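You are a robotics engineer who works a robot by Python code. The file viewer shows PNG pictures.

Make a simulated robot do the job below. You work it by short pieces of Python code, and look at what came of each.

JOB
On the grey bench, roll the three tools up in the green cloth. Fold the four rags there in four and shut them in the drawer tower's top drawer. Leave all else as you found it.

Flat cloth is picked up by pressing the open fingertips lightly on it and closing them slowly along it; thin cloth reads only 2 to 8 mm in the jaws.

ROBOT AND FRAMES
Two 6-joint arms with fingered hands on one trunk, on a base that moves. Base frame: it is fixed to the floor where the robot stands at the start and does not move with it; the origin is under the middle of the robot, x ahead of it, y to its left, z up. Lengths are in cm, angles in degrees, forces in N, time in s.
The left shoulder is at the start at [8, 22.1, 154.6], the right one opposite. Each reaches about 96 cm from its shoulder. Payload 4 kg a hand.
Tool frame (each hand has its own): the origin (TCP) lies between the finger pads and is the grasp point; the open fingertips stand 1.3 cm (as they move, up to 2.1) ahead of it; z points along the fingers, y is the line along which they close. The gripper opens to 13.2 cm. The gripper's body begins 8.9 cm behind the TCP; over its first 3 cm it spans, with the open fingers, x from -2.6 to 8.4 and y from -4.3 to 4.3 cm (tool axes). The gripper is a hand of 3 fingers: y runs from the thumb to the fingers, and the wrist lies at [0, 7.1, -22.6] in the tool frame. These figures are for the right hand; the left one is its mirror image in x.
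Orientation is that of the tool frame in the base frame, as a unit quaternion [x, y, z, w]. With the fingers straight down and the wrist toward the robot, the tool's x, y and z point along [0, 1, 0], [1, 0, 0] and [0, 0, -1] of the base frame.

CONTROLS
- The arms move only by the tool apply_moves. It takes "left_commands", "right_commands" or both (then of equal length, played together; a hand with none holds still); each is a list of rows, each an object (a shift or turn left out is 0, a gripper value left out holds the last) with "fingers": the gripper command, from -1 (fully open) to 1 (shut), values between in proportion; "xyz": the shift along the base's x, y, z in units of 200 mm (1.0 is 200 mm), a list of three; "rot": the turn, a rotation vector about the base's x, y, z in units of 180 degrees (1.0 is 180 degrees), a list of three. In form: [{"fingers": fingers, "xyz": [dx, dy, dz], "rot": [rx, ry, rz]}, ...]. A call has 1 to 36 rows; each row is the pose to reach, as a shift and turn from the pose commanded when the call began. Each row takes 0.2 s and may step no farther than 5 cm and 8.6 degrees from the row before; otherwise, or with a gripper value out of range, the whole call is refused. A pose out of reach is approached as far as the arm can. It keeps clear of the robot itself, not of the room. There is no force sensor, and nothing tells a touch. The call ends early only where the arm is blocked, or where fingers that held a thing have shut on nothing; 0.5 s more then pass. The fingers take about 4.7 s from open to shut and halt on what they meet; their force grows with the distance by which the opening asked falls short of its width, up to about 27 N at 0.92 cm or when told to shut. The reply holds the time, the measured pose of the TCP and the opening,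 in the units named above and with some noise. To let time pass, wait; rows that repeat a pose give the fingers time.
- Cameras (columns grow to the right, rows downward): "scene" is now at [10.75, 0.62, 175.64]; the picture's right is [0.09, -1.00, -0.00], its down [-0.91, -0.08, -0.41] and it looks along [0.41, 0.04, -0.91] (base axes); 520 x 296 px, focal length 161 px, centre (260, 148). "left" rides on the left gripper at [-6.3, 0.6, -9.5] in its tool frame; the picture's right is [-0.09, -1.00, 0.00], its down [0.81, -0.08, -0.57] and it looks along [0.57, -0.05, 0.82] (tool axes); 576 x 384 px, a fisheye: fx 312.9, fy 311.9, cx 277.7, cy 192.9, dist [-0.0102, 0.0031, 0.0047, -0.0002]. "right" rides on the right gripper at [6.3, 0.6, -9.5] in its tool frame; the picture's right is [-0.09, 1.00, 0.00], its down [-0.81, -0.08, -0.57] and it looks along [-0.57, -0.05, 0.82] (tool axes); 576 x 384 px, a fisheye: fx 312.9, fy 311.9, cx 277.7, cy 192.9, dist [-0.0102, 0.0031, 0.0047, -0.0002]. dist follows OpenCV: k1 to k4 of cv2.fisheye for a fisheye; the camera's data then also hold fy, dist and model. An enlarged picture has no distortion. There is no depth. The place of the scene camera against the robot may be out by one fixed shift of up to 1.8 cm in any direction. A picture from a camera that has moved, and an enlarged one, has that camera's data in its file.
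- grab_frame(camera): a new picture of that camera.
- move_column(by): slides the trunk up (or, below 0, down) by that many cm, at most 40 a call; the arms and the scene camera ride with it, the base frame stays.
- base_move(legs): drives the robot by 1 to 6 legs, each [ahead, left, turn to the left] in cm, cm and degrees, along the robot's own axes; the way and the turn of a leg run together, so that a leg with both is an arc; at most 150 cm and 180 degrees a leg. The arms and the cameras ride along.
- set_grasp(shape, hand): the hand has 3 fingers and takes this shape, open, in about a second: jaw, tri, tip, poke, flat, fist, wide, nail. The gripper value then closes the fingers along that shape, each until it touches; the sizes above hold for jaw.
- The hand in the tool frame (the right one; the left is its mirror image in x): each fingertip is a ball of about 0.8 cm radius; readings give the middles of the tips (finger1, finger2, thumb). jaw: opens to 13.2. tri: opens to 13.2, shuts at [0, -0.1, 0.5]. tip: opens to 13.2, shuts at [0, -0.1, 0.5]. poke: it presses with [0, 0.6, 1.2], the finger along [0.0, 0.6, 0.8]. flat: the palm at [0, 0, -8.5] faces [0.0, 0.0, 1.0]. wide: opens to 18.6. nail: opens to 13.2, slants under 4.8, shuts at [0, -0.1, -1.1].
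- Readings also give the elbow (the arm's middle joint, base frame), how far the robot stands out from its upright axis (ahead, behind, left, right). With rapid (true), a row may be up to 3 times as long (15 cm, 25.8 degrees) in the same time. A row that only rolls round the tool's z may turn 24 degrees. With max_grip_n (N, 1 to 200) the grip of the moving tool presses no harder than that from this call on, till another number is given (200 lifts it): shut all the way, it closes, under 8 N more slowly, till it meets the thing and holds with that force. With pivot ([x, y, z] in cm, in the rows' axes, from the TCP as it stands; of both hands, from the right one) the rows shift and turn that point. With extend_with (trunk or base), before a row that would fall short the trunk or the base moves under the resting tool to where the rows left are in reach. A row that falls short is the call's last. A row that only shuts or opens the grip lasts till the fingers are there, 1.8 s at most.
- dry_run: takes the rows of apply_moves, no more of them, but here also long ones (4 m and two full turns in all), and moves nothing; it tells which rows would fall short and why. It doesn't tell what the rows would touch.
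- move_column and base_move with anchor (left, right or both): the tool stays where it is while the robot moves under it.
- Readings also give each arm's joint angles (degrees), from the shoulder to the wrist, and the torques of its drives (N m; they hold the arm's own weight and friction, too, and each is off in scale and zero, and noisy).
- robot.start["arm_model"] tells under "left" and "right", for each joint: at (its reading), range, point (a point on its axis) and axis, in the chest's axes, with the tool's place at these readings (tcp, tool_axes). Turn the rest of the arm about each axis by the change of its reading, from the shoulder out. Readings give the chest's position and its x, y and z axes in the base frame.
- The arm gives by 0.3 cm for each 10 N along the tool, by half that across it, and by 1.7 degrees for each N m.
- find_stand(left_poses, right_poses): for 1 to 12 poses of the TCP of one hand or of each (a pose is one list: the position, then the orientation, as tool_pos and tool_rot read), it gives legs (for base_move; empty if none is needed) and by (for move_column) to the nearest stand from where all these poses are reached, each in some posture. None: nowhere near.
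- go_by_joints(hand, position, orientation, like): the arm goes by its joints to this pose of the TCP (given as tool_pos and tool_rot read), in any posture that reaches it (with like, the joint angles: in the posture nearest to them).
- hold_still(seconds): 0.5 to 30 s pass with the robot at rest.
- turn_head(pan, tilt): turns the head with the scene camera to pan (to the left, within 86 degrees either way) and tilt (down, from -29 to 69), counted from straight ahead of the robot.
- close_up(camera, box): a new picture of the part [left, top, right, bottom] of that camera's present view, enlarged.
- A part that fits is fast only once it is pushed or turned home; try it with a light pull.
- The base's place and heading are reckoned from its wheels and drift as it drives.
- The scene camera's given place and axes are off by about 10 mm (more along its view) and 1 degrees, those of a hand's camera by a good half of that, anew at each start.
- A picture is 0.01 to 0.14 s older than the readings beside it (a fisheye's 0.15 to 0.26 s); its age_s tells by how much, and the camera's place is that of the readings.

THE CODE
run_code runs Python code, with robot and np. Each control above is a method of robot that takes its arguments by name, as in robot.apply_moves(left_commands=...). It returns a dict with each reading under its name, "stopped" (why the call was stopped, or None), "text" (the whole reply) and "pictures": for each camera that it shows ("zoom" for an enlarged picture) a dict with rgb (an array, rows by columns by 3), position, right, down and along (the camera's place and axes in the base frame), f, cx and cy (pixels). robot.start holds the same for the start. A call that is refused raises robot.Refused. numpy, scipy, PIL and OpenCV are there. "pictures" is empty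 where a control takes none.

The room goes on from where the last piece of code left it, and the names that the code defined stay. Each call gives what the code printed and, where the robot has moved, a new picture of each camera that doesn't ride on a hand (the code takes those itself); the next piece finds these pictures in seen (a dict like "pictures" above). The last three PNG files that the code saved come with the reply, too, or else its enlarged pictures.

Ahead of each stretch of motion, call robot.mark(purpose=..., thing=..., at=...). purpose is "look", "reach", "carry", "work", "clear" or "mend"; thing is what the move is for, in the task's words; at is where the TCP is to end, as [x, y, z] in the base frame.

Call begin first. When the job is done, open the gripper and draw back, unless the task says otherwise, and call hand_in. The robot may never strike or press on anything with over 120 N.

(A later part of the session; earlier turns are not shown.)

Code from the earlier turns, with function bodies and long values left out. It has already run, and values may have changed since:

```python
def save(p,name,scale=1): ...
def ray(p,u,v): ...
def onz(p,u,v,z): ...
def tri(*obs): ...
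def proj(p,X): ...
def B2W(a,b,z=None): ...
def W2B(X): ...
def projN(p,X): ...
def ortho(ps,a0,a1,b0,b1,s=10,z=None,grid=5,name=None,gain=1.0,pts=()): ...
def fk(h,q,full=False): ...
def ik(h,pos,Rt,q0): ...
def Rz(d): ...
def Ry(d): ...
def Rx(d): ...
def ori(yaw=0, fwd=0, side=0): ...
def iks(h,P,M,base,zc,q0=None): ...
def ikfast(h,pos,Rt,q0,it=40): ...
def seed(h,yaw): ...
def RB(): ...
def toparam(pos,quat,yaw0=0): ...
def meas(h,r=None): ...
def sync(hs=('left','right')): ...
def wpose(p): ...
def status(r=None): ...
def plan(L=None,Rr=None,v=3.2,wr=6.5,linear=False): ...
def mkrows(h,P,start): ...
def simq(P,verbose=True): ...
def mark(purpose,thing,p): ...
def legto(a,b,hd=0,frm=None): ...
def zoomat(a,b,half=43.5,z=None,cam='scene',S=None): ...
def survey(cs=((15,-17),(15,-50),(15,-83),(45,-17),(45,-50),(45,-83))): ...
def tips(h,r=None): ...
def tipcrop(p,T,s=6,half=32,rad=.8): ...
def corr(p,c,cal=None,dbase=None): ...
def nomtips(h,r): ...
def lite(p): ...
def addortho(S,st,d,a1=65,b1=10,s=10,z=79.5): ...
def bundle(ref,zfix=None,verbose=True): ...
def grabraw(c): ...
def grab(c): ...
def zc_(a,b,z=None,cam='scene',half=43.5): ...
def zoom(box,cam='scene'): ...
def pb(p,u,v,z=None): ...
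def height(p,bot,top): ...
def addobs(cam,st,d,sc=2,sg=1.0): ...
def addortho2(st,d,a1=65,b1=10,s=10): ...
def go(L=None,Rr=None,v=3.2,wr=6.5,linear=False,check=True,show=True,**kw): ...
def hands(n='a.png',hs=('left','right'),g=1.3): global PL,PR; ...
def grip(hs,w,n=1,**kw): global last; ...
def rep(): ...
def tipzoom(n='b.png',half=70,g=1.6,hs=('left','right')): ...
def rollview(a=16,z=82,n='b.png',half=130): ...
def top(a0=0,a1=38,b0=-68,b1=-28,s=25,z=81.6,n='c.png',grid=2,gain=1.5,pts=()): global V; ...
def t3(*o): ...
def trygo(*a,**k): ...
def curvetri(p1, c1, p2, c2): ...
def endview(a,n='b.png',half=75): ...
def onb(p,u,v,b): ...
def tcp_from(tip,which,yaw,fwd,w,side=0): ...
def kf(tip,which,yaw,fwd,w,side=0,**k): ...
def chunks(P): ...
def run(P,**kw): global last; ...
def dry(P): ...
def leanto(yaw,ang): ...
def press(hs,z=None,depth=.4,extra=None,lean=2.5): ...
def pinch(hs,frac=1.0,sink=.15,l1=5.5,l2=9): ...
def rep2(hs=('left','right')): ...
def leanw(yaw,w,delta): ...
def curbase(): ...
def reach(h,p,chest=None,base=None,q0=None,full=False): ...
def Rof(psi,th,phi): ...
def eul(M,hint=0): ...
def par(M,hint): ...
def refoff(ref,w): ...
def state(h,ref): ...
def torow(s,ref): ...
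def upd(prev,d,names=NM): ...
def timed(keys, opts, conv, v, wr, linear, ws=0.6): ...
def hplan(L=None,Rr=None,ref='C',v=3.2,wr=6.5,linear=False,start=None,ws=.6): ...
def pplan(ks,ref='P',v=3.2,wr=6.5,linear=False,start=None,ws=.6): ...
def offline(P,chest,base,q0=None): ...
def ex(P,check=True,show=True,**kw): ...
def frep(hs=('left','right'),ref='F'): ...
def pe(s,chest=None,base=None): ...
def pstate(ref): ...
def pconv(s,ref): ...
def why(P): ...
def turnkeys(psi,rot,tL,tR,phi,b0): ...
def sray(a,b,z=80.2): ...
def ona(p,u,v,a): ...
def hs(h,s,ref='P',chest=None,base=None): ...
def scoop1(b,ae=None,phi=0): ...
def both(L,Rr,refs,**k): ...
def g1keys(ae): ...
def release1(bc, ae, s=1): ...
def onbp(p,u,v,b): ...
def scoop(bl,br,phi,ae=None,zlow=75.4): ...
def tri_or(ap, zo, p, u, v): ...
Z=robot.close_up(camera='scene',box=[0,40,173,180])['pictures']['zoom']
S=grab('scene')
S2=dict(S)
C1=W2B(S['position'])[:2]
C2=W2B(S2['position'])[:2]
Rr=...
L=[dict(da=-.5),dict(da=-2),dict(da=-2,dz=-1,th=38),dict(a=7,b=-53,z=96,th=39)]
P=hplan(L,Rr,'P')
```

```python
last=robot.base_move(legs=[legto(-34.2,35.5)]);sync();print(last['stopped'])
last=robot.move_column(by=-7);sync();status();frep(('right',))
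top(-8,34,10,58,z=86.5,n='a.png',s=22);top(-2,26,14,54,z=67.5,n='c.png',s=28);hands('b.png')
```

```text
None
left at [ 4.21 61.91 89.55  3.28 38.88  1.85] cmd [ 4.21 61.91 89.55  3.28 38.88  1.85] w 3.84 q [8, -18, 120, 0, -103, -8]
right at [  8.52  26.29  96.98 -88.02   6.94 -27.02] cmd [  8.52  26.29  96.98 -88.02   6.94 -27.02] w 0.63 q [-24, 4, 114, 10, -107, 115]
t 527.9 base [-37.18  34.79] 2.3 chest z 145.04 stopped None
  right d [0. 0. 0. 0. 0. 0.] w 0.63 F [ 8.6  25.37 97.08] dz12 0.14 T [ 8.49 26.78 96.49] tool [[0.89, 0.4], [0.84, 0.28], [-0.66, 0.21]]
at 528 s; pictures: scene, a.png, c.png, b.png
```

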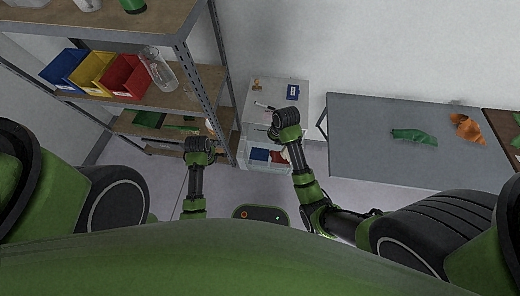

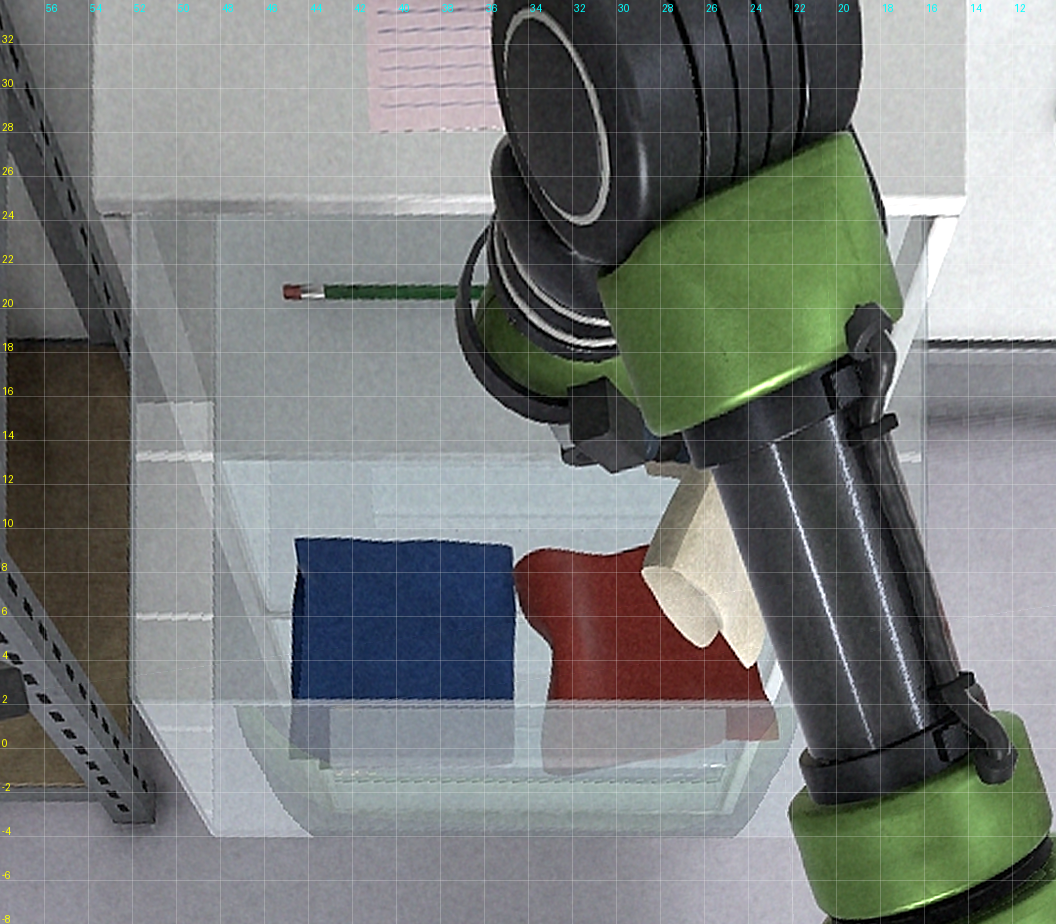

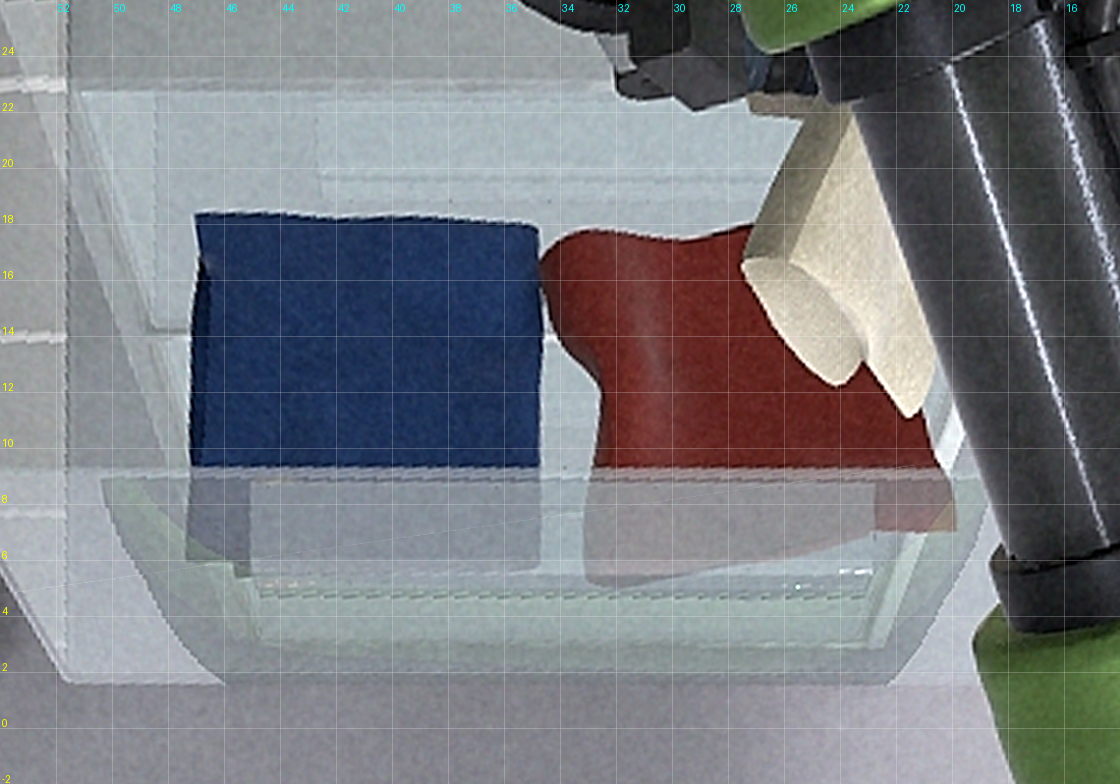

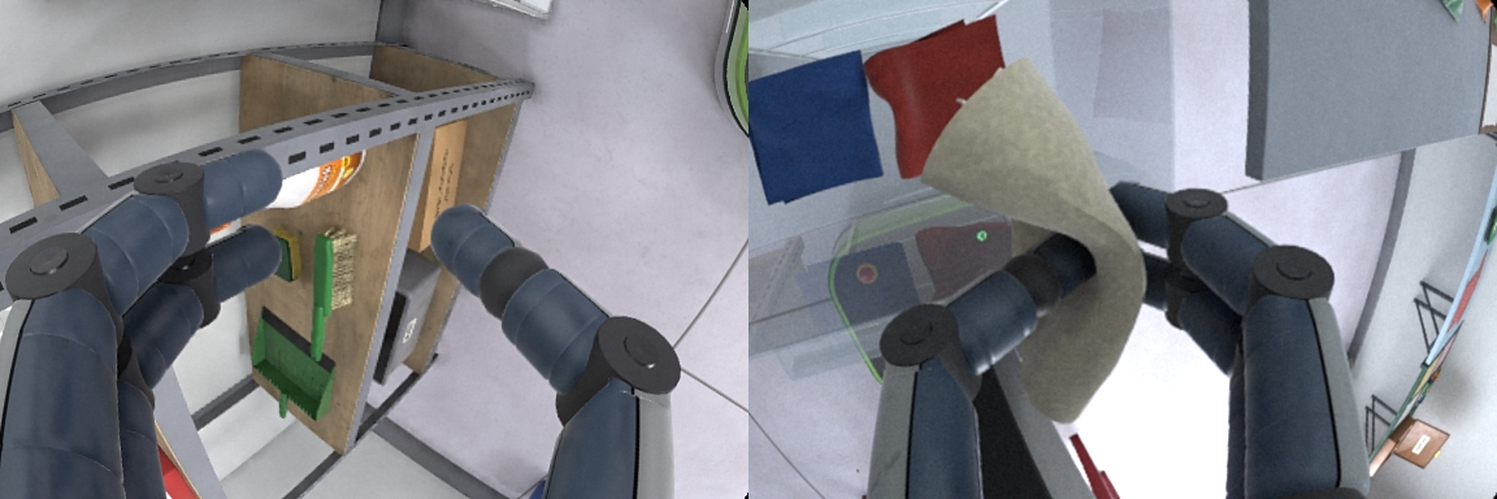

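```python
Rr=[dict(a=11.9,b=22.2,z=91,psi=-90,th=26,phi=3),dict(b=21.1,z=81.8,th=32,phi=0),dict(b=21.3,z=79.2,v=1.6),dict(b=23.8,z=76.9,th=34,v=1.5),dict(b=28.4,z=73.3,th=36,v=1.6)]
P=hplan(None,Rr,'P');print(why(P));simq(P)
mark('carry','beige rag',[11.9,31,70.8])
ex(P,show=False);frep(('right',));hands('b.png',('right',));top(-2,26,14,44,z=68.5,n='a.png',s=32)
```

```text
OK
right rows 15 ik err 0.00 min [ -28.    5.   53.    4. -105.  109.] max [-16.  18. 110.  13. -69. 119.] end [-28.  18.  53.   4. -69. 119.]
  right d [-0.09 -0.01 -0.08  0.1  -0.13 -0.04] w 0.63 F [11.81 27.75 73.81] dz12 -0.07 T [11.77 29.06 73.02] tool [[0.89, 0.4], [0.84, 0.28], [-0.66, 0.21]]
at 532 s; pictures: scene, b.png, a.png
```

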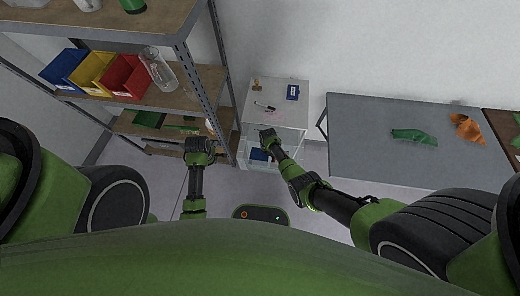

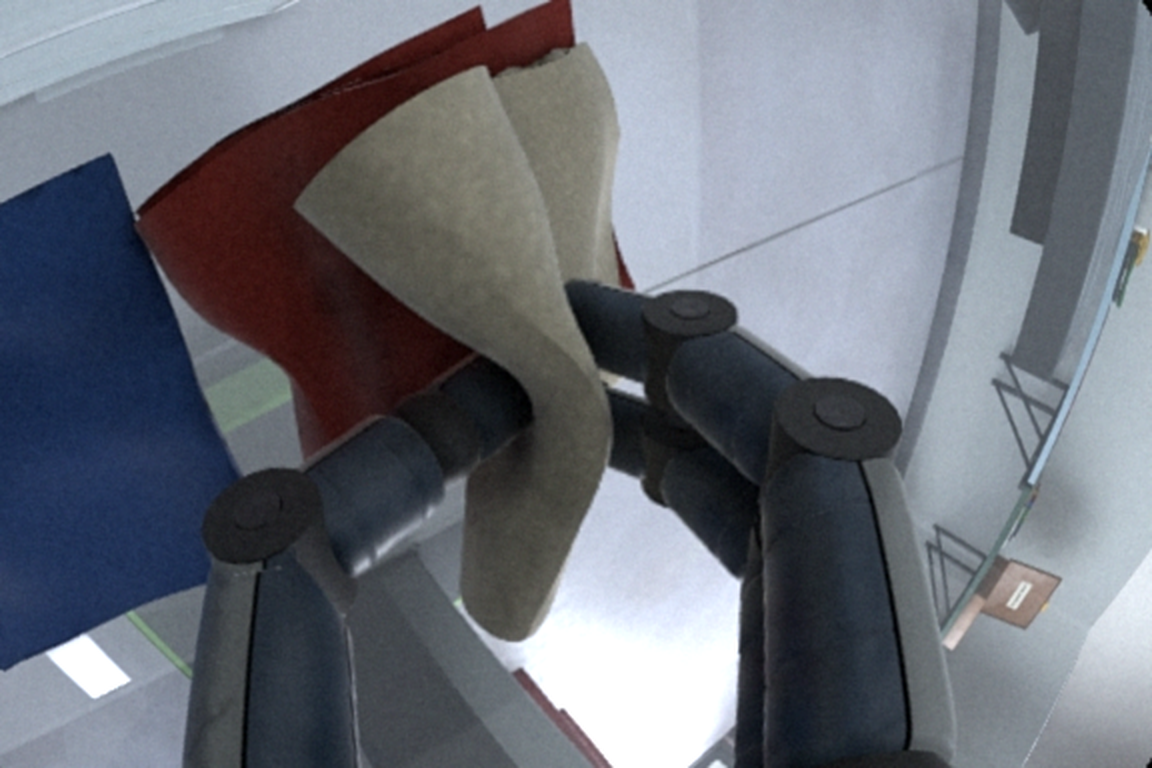

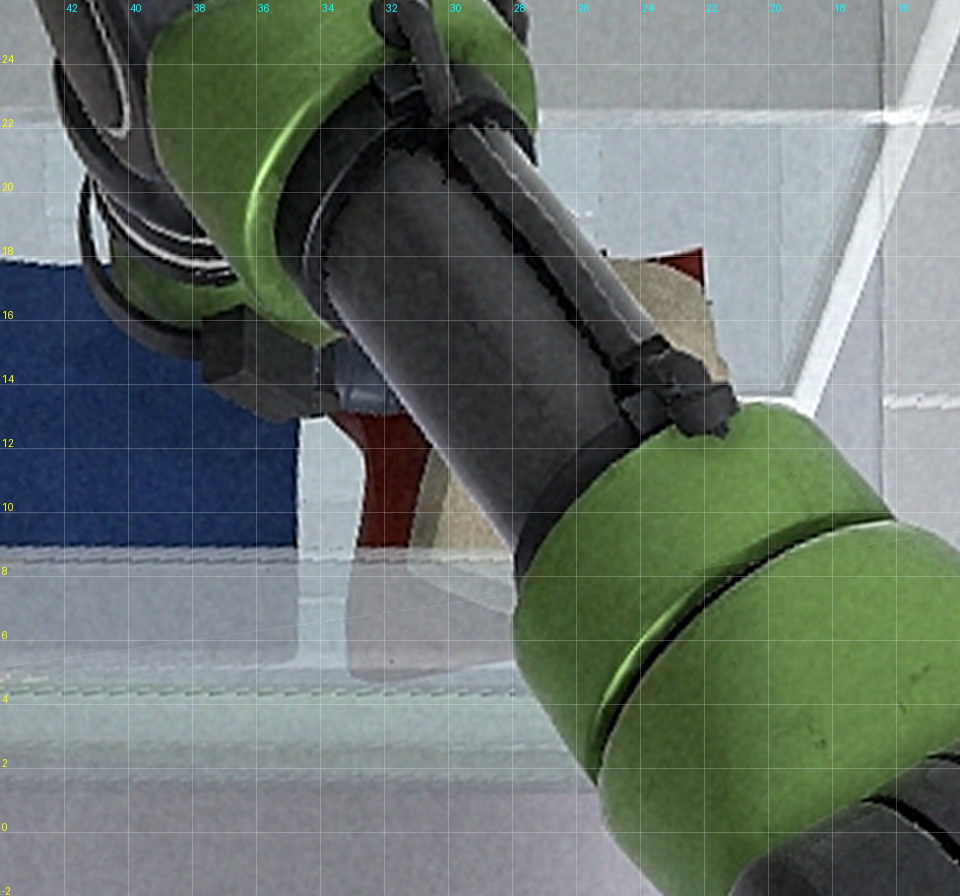

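```python
Rr=[dict(b=31.0,z=70.8,th=38,v=1.2)]
P=hplan(None,Rr,'P');print(why(P))
ex(P,show=False);frep(('right',));hands('c.png',('right',))
Rr=[dict(z=70.0,w=3,n=5),dict(db=3.4,z=70.1,w=3.4,v=1.1),dict(db=.8,z=76,w=3.8),dict(b=31,z=88.5,th=38,w=4),dict(a=8,b=20,z=91,psi=-60,th=42,w=5)]
P=hplan(None,Rr,'T');print(why(P));simq(P)
```

```text
OK
  right d [-0.12 -0.   -0.07  0.12 -0.2  -0.12] w 0.63 F [11.78 30.38 71.35] dz12 -0.07 T [11.75 31.66 70.51] tool [[0.89, 0.4], [0.84, 0.28], [-0.66, 0.21]]
OK
right rows 21 ik err 0.02 min [ -34.   -3.   32.   -2. -109.   82.] max [-20.  29. 112.   2. -60. 126.] end [ -20.   -3.  112.   -2. -109.   82.]
at 533 s; pictures: scene, c.png
```

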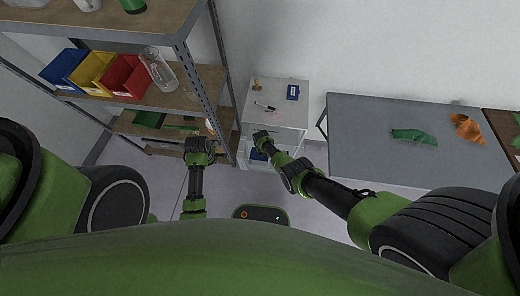

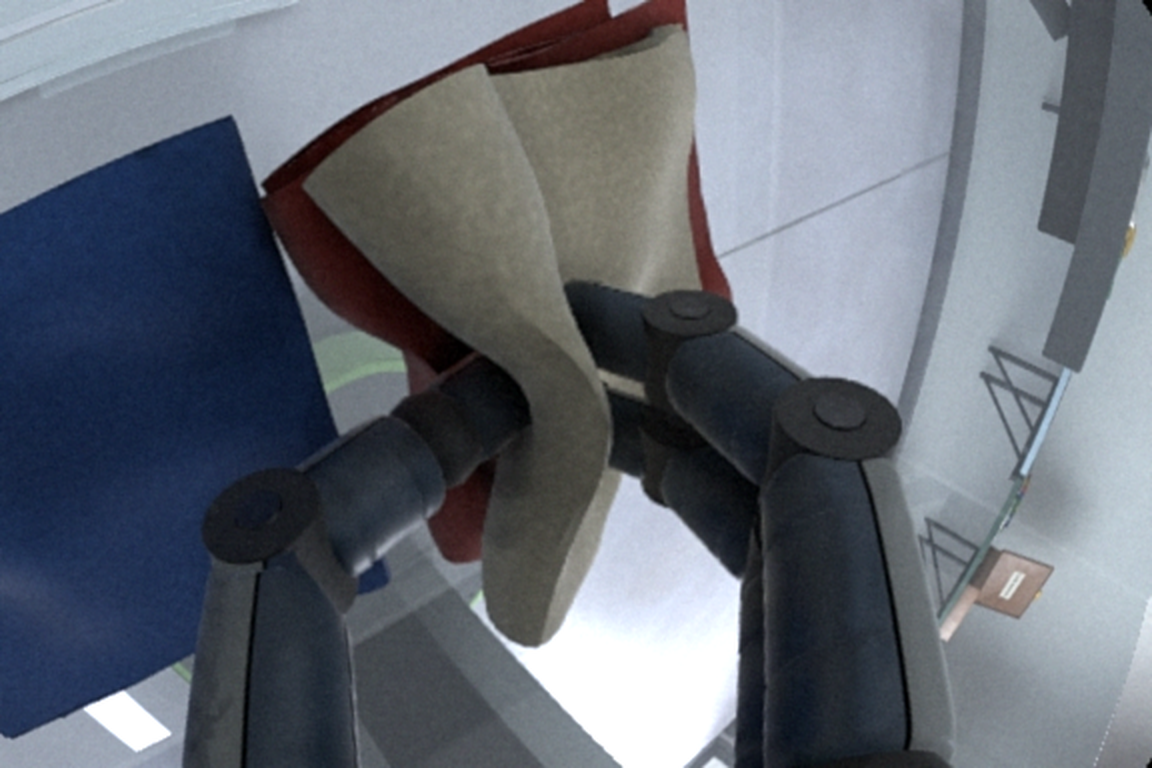

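```python
mark('clear','beige rag',[10,17,94])
ex(P,show=False);frep(('right',));hands('b.png',('right',));top(-2,26,14,54,z=68.5,n='a.png',s=28)
```

```text
right d [-0.06 -0.03 -0.05  0.15  0.08  0.14] w 4.91 F [10.5  15.68 95.31] dz12 0.05 T [ 7.88 19.93 90.94] tool [[3.26, 0.49], [3.2, 0.5], [-3.4, 0.41]]
at 538 s; pictures: scene, b.png, a.png
```

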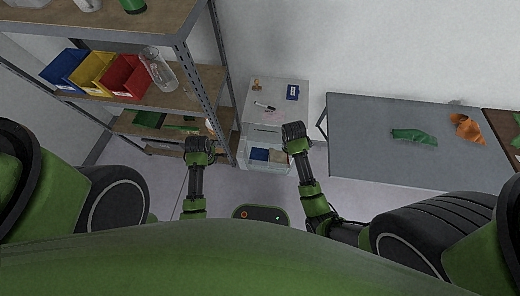

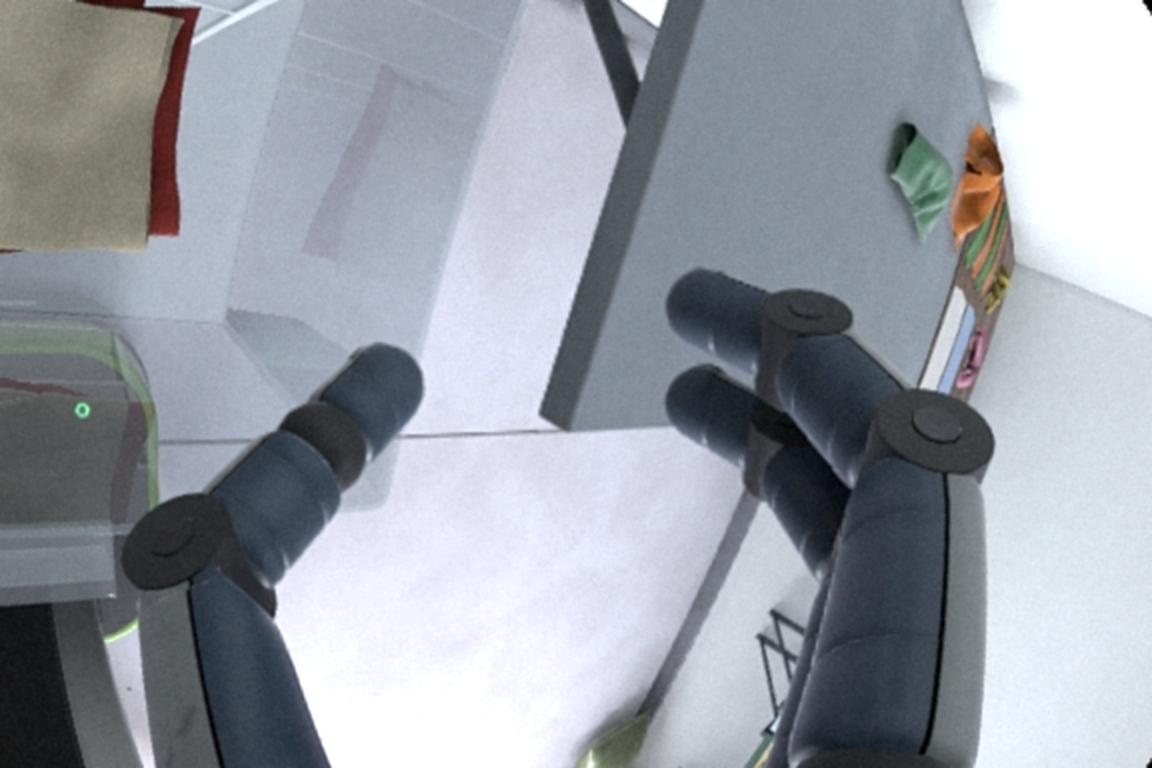

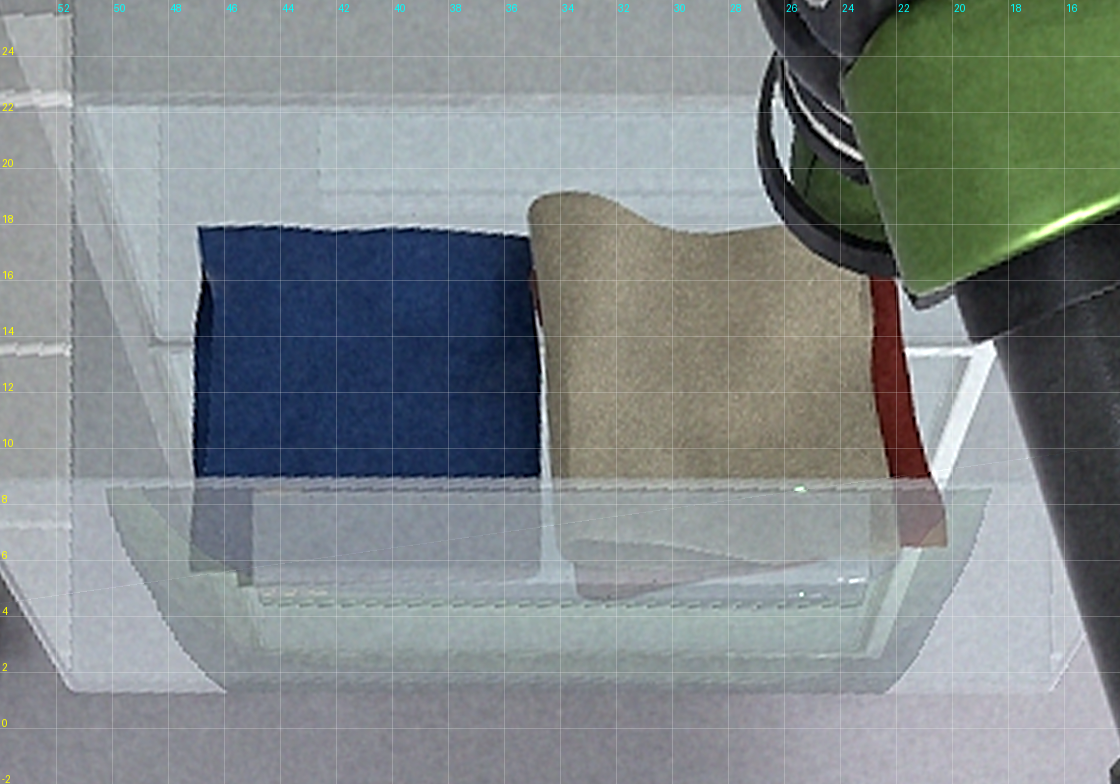

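```python
for ba in (-30,-33,-36.5):
  for ch in (145,140,135,130):
    print(ba,ch,'far',hs('left',[40.2,-77.8,80.6,0,26,-25,2.5],'T',ch,(ba,-80)),hs('right',[36.2,-86.2,80.6,0,26,25,2.5],'T',ch,(ba,-80)),
      '| a20',hs('left',[20,-71,80.6,0,26,-12,2.5],'T',ch,(ba,-80)),'| a10',hs('left',[10,-70,80.6,0,26,-5,2.5],'T',ch,(ba,-80)),'| a1.5',hs('left',[1.5,-70,80.6,0,38,0,2.5],'T',ch,(ba,-80)))
```

```text
-30 145 far x3.9 [-12, 44, 27, 20, -84, -9] [-4, 37, 35, 21, -87, -12] | a20 [-14, 7, 84, 12, -103, 6] | a10 [-20, -8, 100, 8, -105, 16] | a1.5 [-37, -25, 113, 1, -90, 34]
-30 140 far x1.3 [-12, 59, 2, 22, -75, -13] [-4, 33, 52, 21, -98, -7] | a20 [-14, 7, 92, 13, -111, 8] | a10 [-20, -8, 109, 9, -113, 18] | a1.5 [-37, -26, 122, 1, -98, 34]
-30 135 far [-12, 48, 33, 21, -94, -6] [-4, 31, 62, 22, -107, -4] | a20 x2.7 [-14, 8, 100, 14, -115, 10] | a10 x4.5 [-20, -6, 116, 9, -115, 19] | a1.5 [-37, -25, 130, 1, -106, 35]
-30 130 far [-12, 45, 47, 22, -104, -1] [-4, 31, 70, 23, -115, -1] | a20 x8.5 [-14, 10, 107, 15, -115, 13] | a10 x11.1 [-20, -4, 124, 11, -115, 21] | a1.5 x0.3 [-37, -23, 137, 1, -115, 35]
-33 145 far x6.3 [-11, 45, 27, 20, -84, -8] x1.1 [-3, 46, 20, 20, -81, -14] | a20 [-13, 12, 77, 12, -102, 5] | a10 [-19, -3, 96, 8, -105, 15] | a1.5 [-33, -21, 110, 1, -91, 30]
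-33 140 far x3.9 [-11, 48, 27, 20, -88, -8] [-3, 41, 37, 21, -93, -10] | a20 [-13, 11, 86, 12, -110, 7] | a10 [-19, -3, 104, 8, -113, 16] | a1.5 [-33, -22, 119, 1, -99, 30]
-33 135 far x2.0 [-11, 61, 7, 21, -82, -10] [-3, 38, 51, 21, -103, -6] | a20 x2.0 [-13, 12, 94, 13, -115, 9] | a10 x4.6 [-19, -2, 112, 9, -115, 18] | a1.5 [-33, -21, 127, 1, -108, 31]
-33 130 far [-11, 56, 26, 21, -95, -6] [-3, 37, 61, 22, -111, -2] | a20 x7.5 [-13, 14, 101, 15, -115, 11] | a10 x11.0 [-19, 0, 119, 10, -115, 19] | a1.5 x1.3 [-33, -19, 134, 1, -115, 31]
-36.5 145 far x9.1 [-11, 46, 27, 19, -85, -8] x4.0 [-3, 44, 27, 19, -85, -12] | a20 [-12, 18, 69, 12, -100, 4] | a10 [-17, 2, 90, 8, -105, 13] | a1.5 [-29, -16, 107, 1, -92, 27]
-36.5 140 far x6.7 [-11, 49, 27, 19, -88, -7] x1.4 [-3, 50, 22, 20, -86, -12] | a20 [-12, 17, 79, 12, -108, 6] | a10 [-17, 2, 99, 8, -113, 15] | a1.5 [-29, -17, 115, 1, -100, 27]
-36.5 135 far x4.4 [-11, 50, 31, 20, -94, -6] [-3, 48, 32, 20, -95, -9] | a20 x0.7 [-12, 17, 86, 13, -115, 8] | a10 x4.3 [-17, 3, 106, 9, -115, 16] | a1.5 [-29, -16, 123, 1, -109, 27]
-36.5 130 far x3.1 [-11, 68, 2, 21, -84, -10] [-3, 45, 46, 21, -105, -5] | a20 x6.1 [-12, 19, 93, 14, -115, 10] | a10 x10.5 [-17, 5, 113, 10, -115, 18] | a1.5 x2.0 [-29, -14, 130, 1, -115, 27]
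at 538 s; pictures: none, as the robot has not moved
```

```python
for ph in (35,45,55):
  M=Rof(-90,0,ph);print(ph,'z',M[:,2].round(2),'x',M[:,0].round(2))
  for ba,ch in ((-36.5,152),(-36.5,145),(-36.5,140),(-34,145),(-34,148)):
    print('  ',ba,ch,hs('right',[38.3,-78.8,81.4,-90,0,ph,1.5],'F',ch,(ba,-79)),hs('right',[38.3,-78.8,81.4,-90,-10,ph,1.5],'F',ch,(ba,-79)),'| a22',hs('right',[22,-78.8,81.4,-90,0,ph,1.5],'F',ch,(ba,-79)),'| a8',hs('right',[8,-79,81.4,-90,0,ph,1.5],'F',ch,(ba,-79)))
```

```text
35 z [ 0.57  0.   -0.82] x [0.82 0.   0.57]
   -36.5 152 x5.3 [-15, 33, 28, 54, -30, 56] x4.7 [-12, 32, 28, 75, -34, 40] | a22 [-22, 9, 61, 48, -33, 69] | a8 [-34, -11, 83, 35, -27, 88]
   -36.5 145 [-15, 37, 29, 55, -36, 57] [-12, 36, 28, 72, -40, 45] | a22 [-22, 4, 79, 36, -43, 83] | a8 [-34, -14, 98, 26, -37, 99]
   -36.5 140 [-15, 31, 50, 43, -45, 73] [-12, 29, 50, 58, -46, 64] | a22 [-22, 3, 89, 32, -50, 90] | a8 [-34, -16, 108, 22, -45, 104]
   -34 145 [-16, 29, 43, 49, -39, 65] [-12, 28, 43, 65, -42, 54] | a22 [-24, 1, 83, 35, -43, 86] | a8 [-37, -17, 101, 22, -35, 104]
   -34 148 [-16, 35, 28, 60, -33, 52] [-12, 34, 26, 77, -38, 39] | a22 [-24, 2, 77, 39, -38, 81] | a8 [-37, -16, 94, 25, -31, 100]
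45 z [ 0.71  0.   -0.71] x [0.71 0.   0.71]
   -36.5 152 x4.5 [-16, 41, 7, 102, -23, 2] x5.4 [-13, 42, 3, 116, -33, -9] | a22 [-24, 6, 60, 62, -22, 50] | a8 [-38, -13, 79, 40, -13, 78]
   -36.5 145 [-16, 31, 35, 65, -29, 42] [-13, 31, 33, 83, -34, 30] | a22 [-24, 1, 79, 40, -31, 73] | a8 [-38, -17, 96, 21, -23, 98]
   -36.5 140 [-16, 26, 53, 48, -36, 63] [-13, 25, 53, 65, -38, 52] | a22 [-24, -1, 89, 33, -38, 83] | a8 [-38, -19, 106, 16, -31, 104]
   -34 145 [-17, 25, 46, 57, -30, 52] [-14, 24, 45, 76, -34, 39] | a22 [-26, -2, 82, 38, -30, 77] | a8 [-41, -20, 98, 14, -22, 107]
   -34 148 [-17, 30, 31, 73, -27, 34] [-14, 30, 29, 92, -33, 20] | a22 [-26, -1, 75, 45, -26, 69] | a8 [-42, -18, 91, 18, -17, 103]
55 z [ 0.82  0.   -0.57] x [0.57 0.   0.82]
   -36.5 152 x6.2 [-17, 28, 27, 115, -18, -14] x6.1 [-15, 27, 27, 121, -28, -14] | a22 [-26, 6, 54, 100, -16, 6] | a8 [-42, -13, 73, -24, 3, 137]
   -36.5 145 [-17, 30, 32, 90, -23, 12] [-15, 30, 28, 107, -31, 1] | a22 [-26, -1, 75, 54, -19, 54] | a8 [-42, -18, 91, 9, -9, 104]
   -36.5 140 [-17, 23, 53, 61, -27, 44] [-15, 22, 51, 81, -30, 31] | a22 [-26, -3, 87, 39, -26, 71] | a8 [-42, -21, 102, 5, -17, 109]
   -34 145 [-18, 23, 43, 79, -23, 24] [-15, 23, 41, 98, -29, 11] | a22 [-28, -4, 79, 51, -18, 58] | a8 [-46, -21, 93, -17, -9, 132]
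   -34 148 [-18, 30, 25, 106, -24, -4] [-15, 32, 17, 120, -34, -14] | a22 [-28, -2, 71, 67, -15, 41] | a8 [-46, -18, 86, -36, -4, 152]
at 538 s; pictures: none, as the robot has not moved
```

```python
P=hplan([dict(a=9,b=58,z=95,psi=0,th=46,phi=0,w=4)],None,'C');print(why(P));simq(P)
mark('reach','orange rag',[38,-79,81.5])
ex(P,show=False);frep(('left',))
last=robot.base_move(legs=[legto(-35.6,-80.5)]);sync();status()
top(24,60,-98,-62,z=80.4,n='a.png',s=32)
```

```text
OK
left rows 3 ik err 0.00 min [  -0.  -17.  121.    0. -104.   -6.] max [   5.  -14.  124.    0. -103.   -2.] end [  -0.  -14.  124.    0. -104.   -2.]
  left d [-0.04 -0.03 -0.11  0.18 -0.18  0.06] w 3.84 F [11.3  58.02 96.51] dz12 -0.03 T [ 7.24 57.93 92.55] tool [[2.72, 0.5], [2.86, 0.6], [-2.88, 0.4]]
left at [ 11.41 -58.7   94.86  -2.98  45.77  -2.35] cmd [ 11.41 -58.7   94.86  -2.98  45.77  -2.35] w 3.84 q [0, -14, 124, 0, -104, -2]
right at [ 10.02 -98.66  93.48 -68.48  18.21 -38.6 ] cmd [ 10.02 -98.66  93.48 -68.48  18.21 -38.6 ] w 4.91 q [-20, -3, 112, -2, -109, 82]
t 545.1 base [-35.46 -80.14] 0.4 chest z 145.07 stopped None
at 545 s; pictures: scene, a.png
```

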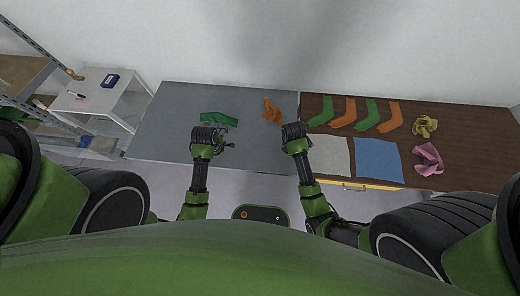

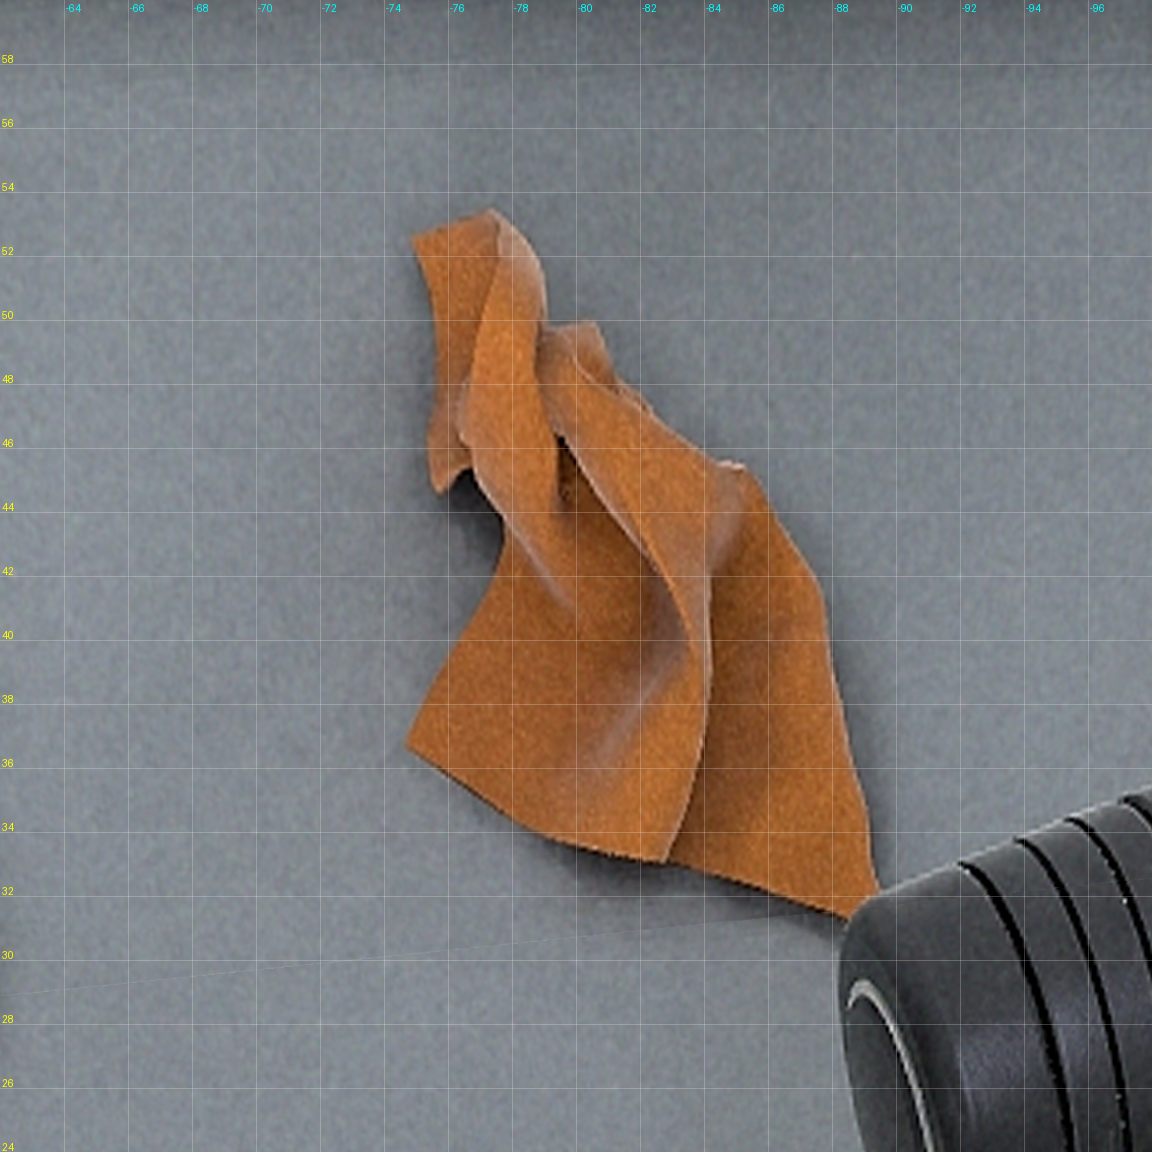

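```python
top(-4,6,-92,-64,z=80.1,n='c.png',s=45,grid=1)
Z=zc_(41,-81,81.5,half=20);save(np.clip(Z['rgb']*1.3,0,255),'a.png',2.5)
hands('b.png')
```

```text
at 545 s; pictures: c.png, a.png, b.png
```

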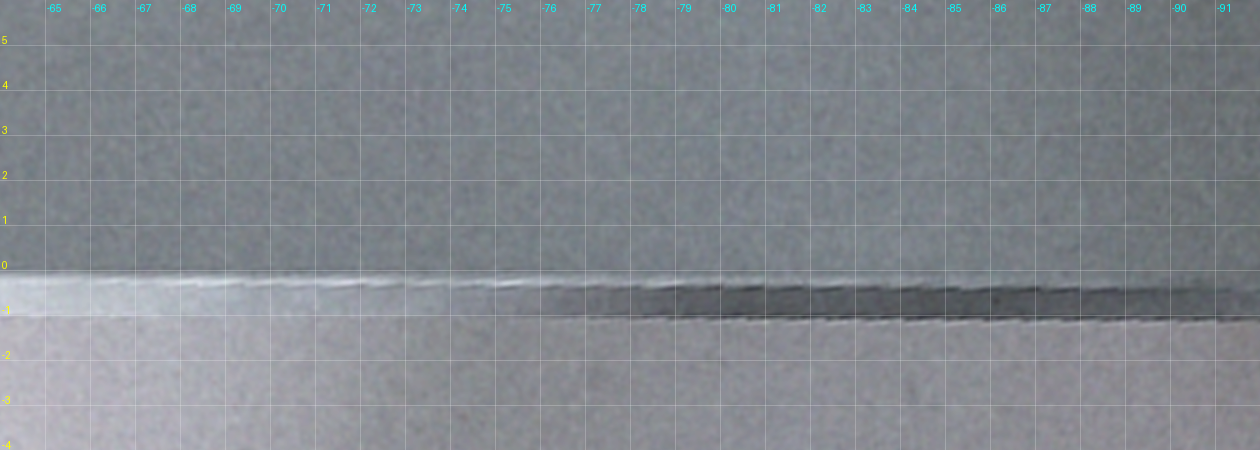

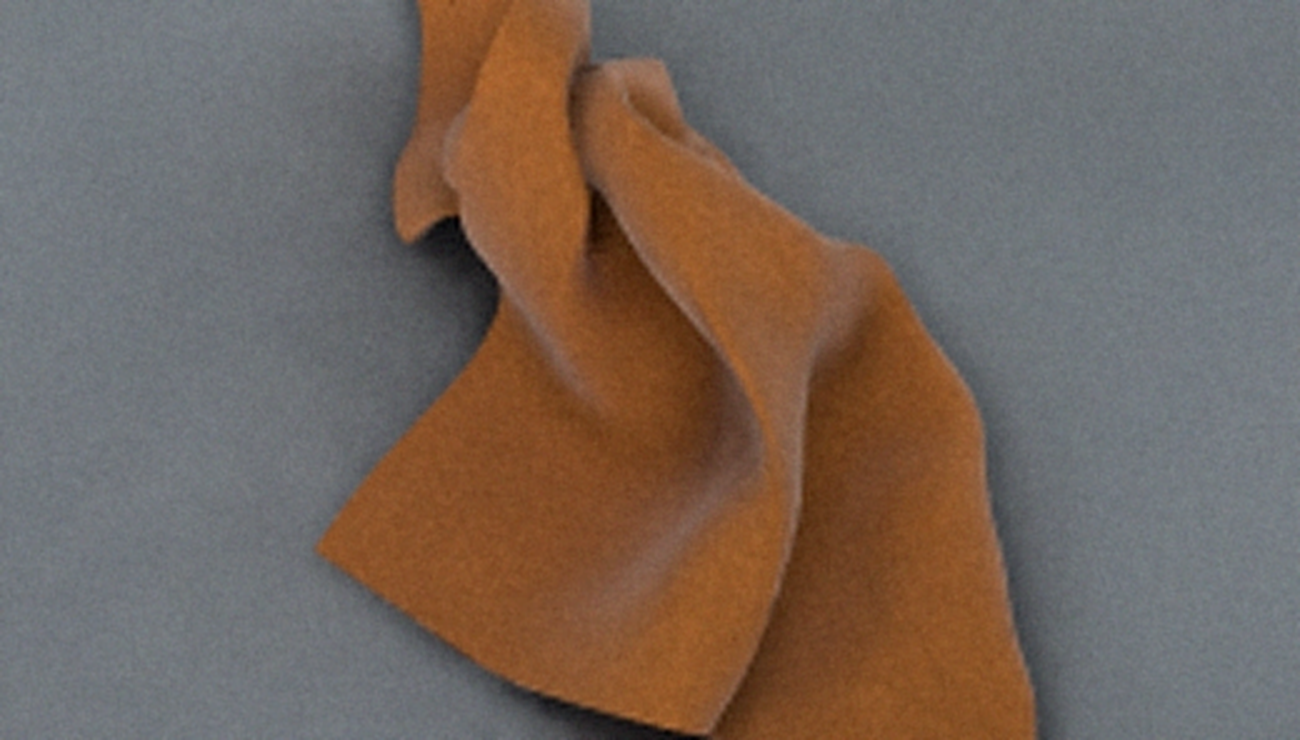

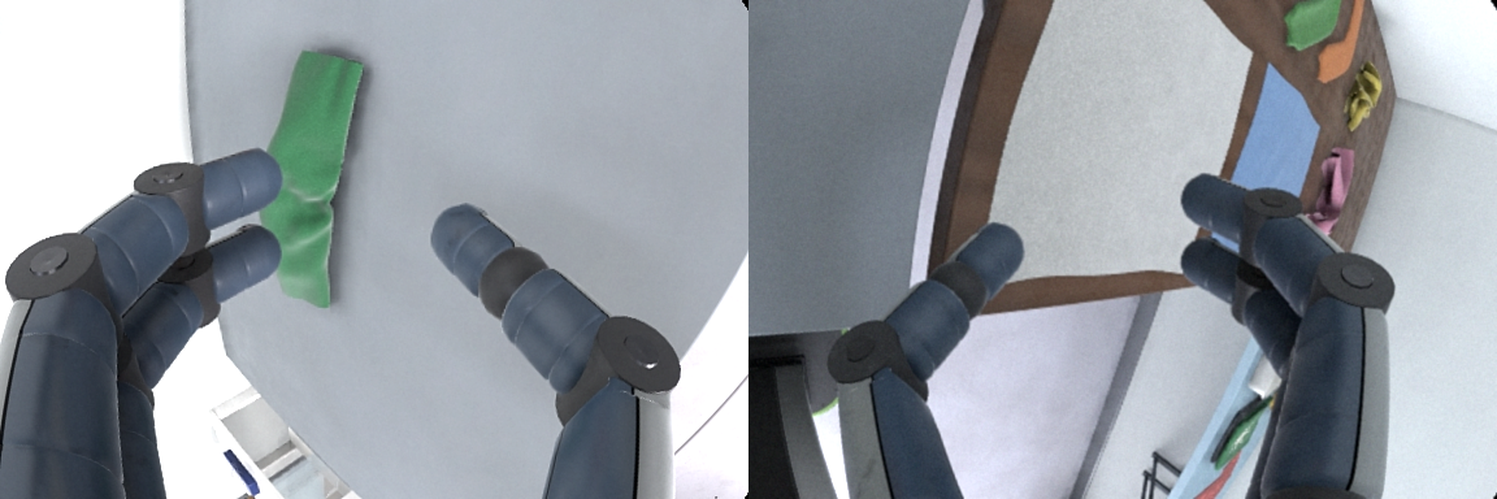

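```python
AE=-0.45
def Fof(tip,ph): return dict(a=tip[0]+1.2*np.cos(np.radians(ph)),b=tip[1],z=tip[2]+1.2*np.sin(np.radians(ph)),phi=ph)
Rr=[dict(a=24,b=-88,z=92,psi=-80,th=20,phi=18,w=3),dict(Fof((35.6,-78.6,85),35),psi=-90,th=0,w=1.5),dict(Fof((36.2,-78.5,82.0),35),v=1.6),dict(Fof((36.2,-78.5,80.55),35),v=.8)]
P=hplan(None,Rr,'F');print(why(P));simq(P)
mark('reach','orange rag',[37.2,-77,81.5])
ex(P,show=False);frep(('right',));print([W2B(t).round(2) for t in tips('right')]);hands('b.png',('right',));top(24,60,-98,-62,z=80.4,n='a.png',s=28)
```

```text
OK
right rows 16 ik err 0.01 min [ -20.    1.   33.    2. -107.   60.] max [-19.  35. 109.  53. -35.  92.] end [-19.  35.  33.  53. -35.  60.]
  right d [ 0.18 -0.13  0.4  -0.3   0.21 -0.25] w 1.61 F [ 37.33 -78.56  81.69] dz12 1.37 T [ 37.3  -75.4   81.69] tool [[1.6, 0.48], [1.36, 0.41], [-1.68, 0.42]]
[array([ 38.36, -78.68,  82.37]), array([ 36.3 , -78.44,  81.01]), array([ 37.3 , -75.4 ,  81.69])]
at 549 s; pictures: scene, b.png, a.png
```

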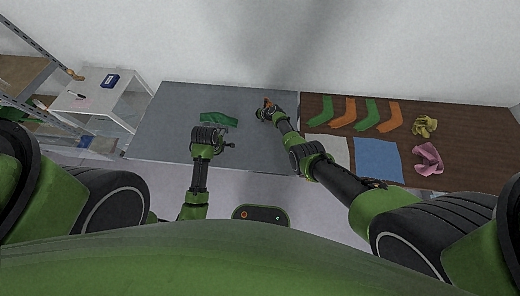

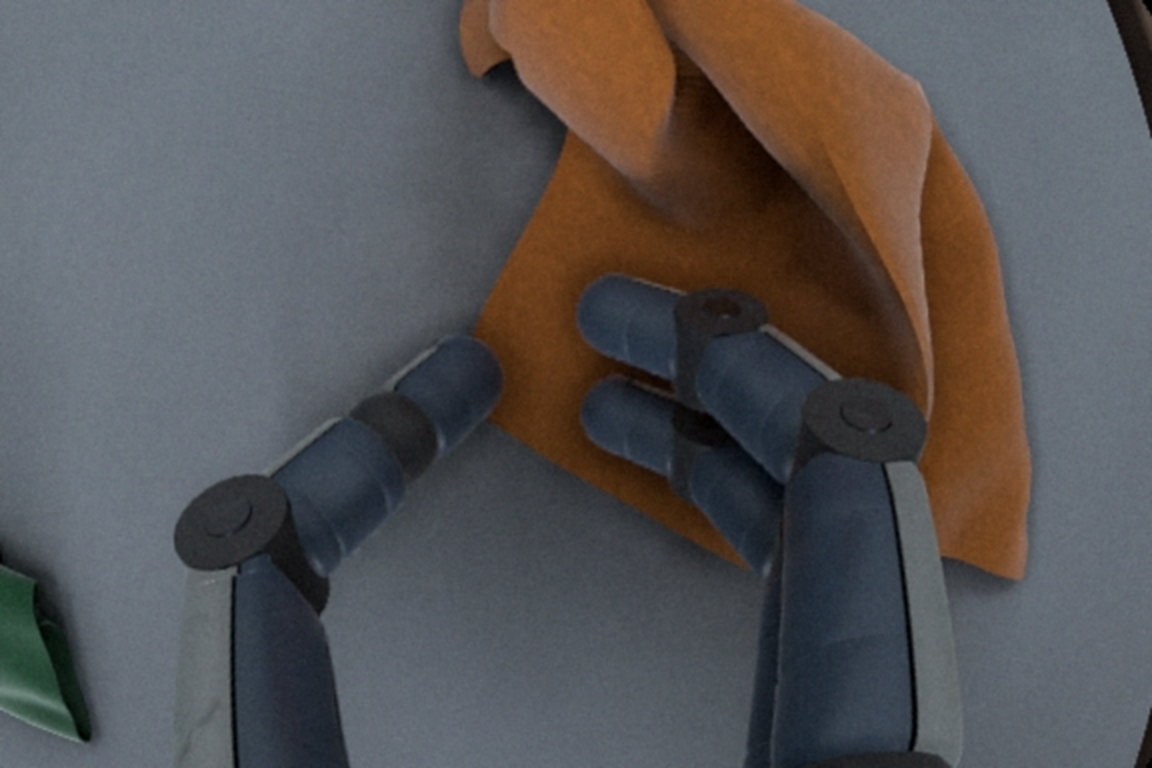

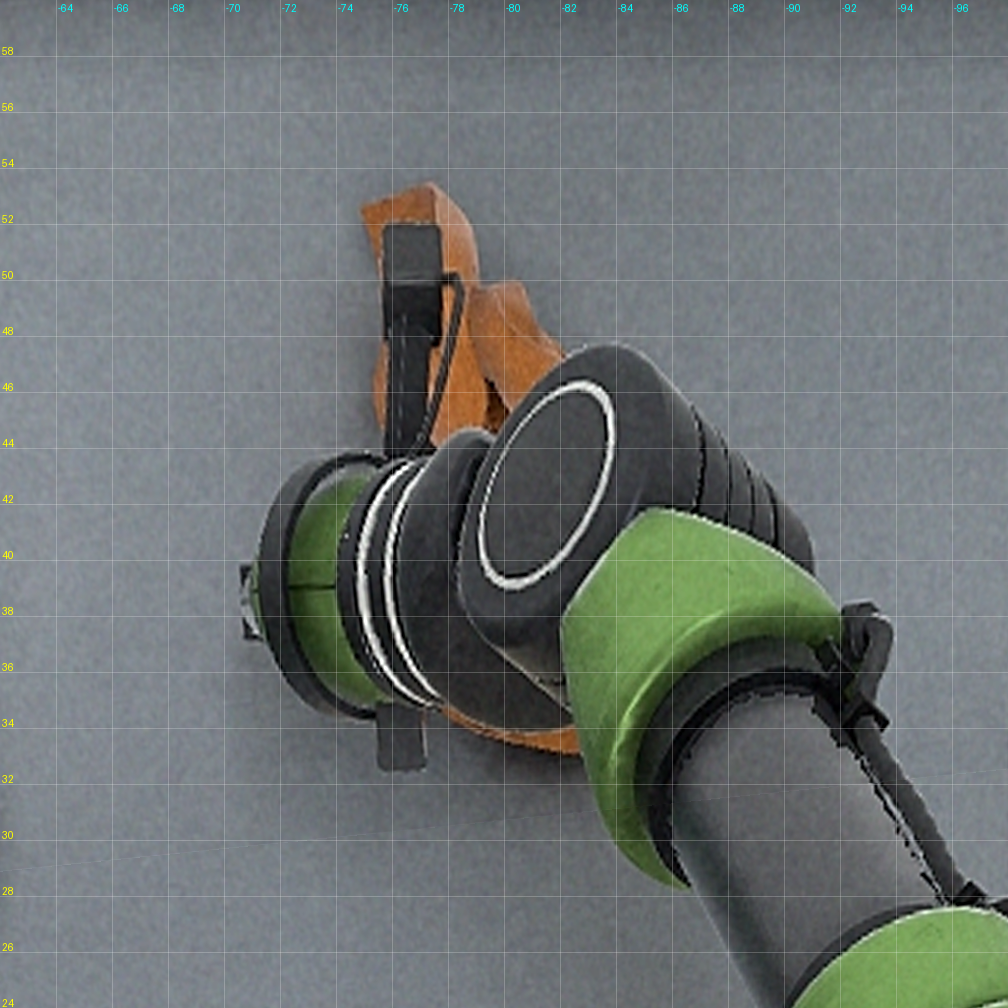

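```python
Rr=[dict(Fof((33.5,-78.3,80.6),35),v=1.0),dict(Fof((20,-77.2,80.6),32),v=2.0)]
P=hplan(None,Rr,'F');print(why(P))
mark('carry','orange rag',[6,-75,81.3])
ex(P,show=False);frep(('right',));print([W2B(t).round(2) for t in tips('right')]);hands('b.png',('right',));top(8,50,-98,-62,z=80.4,n='a.png',s=26)
```

```text
OK
  right d [0.28 0.02 0.48 0.32 0.8  0.19] w 1.56 F [ 21.31 -77.26  81.76] dz12 1.30 T [ 21.23 -73.95  81.77] tool [[1.6, 0.48], [1.66, 0.45], [-1.68, 0.42]]
[array([ 22.35, -77.22,  82.41]), array([ 20.27, -77.29,  81.11]), array([ 21.23, -73.95,  81.77])]
at 552 s; pictures: scene, b.png, a.png
```

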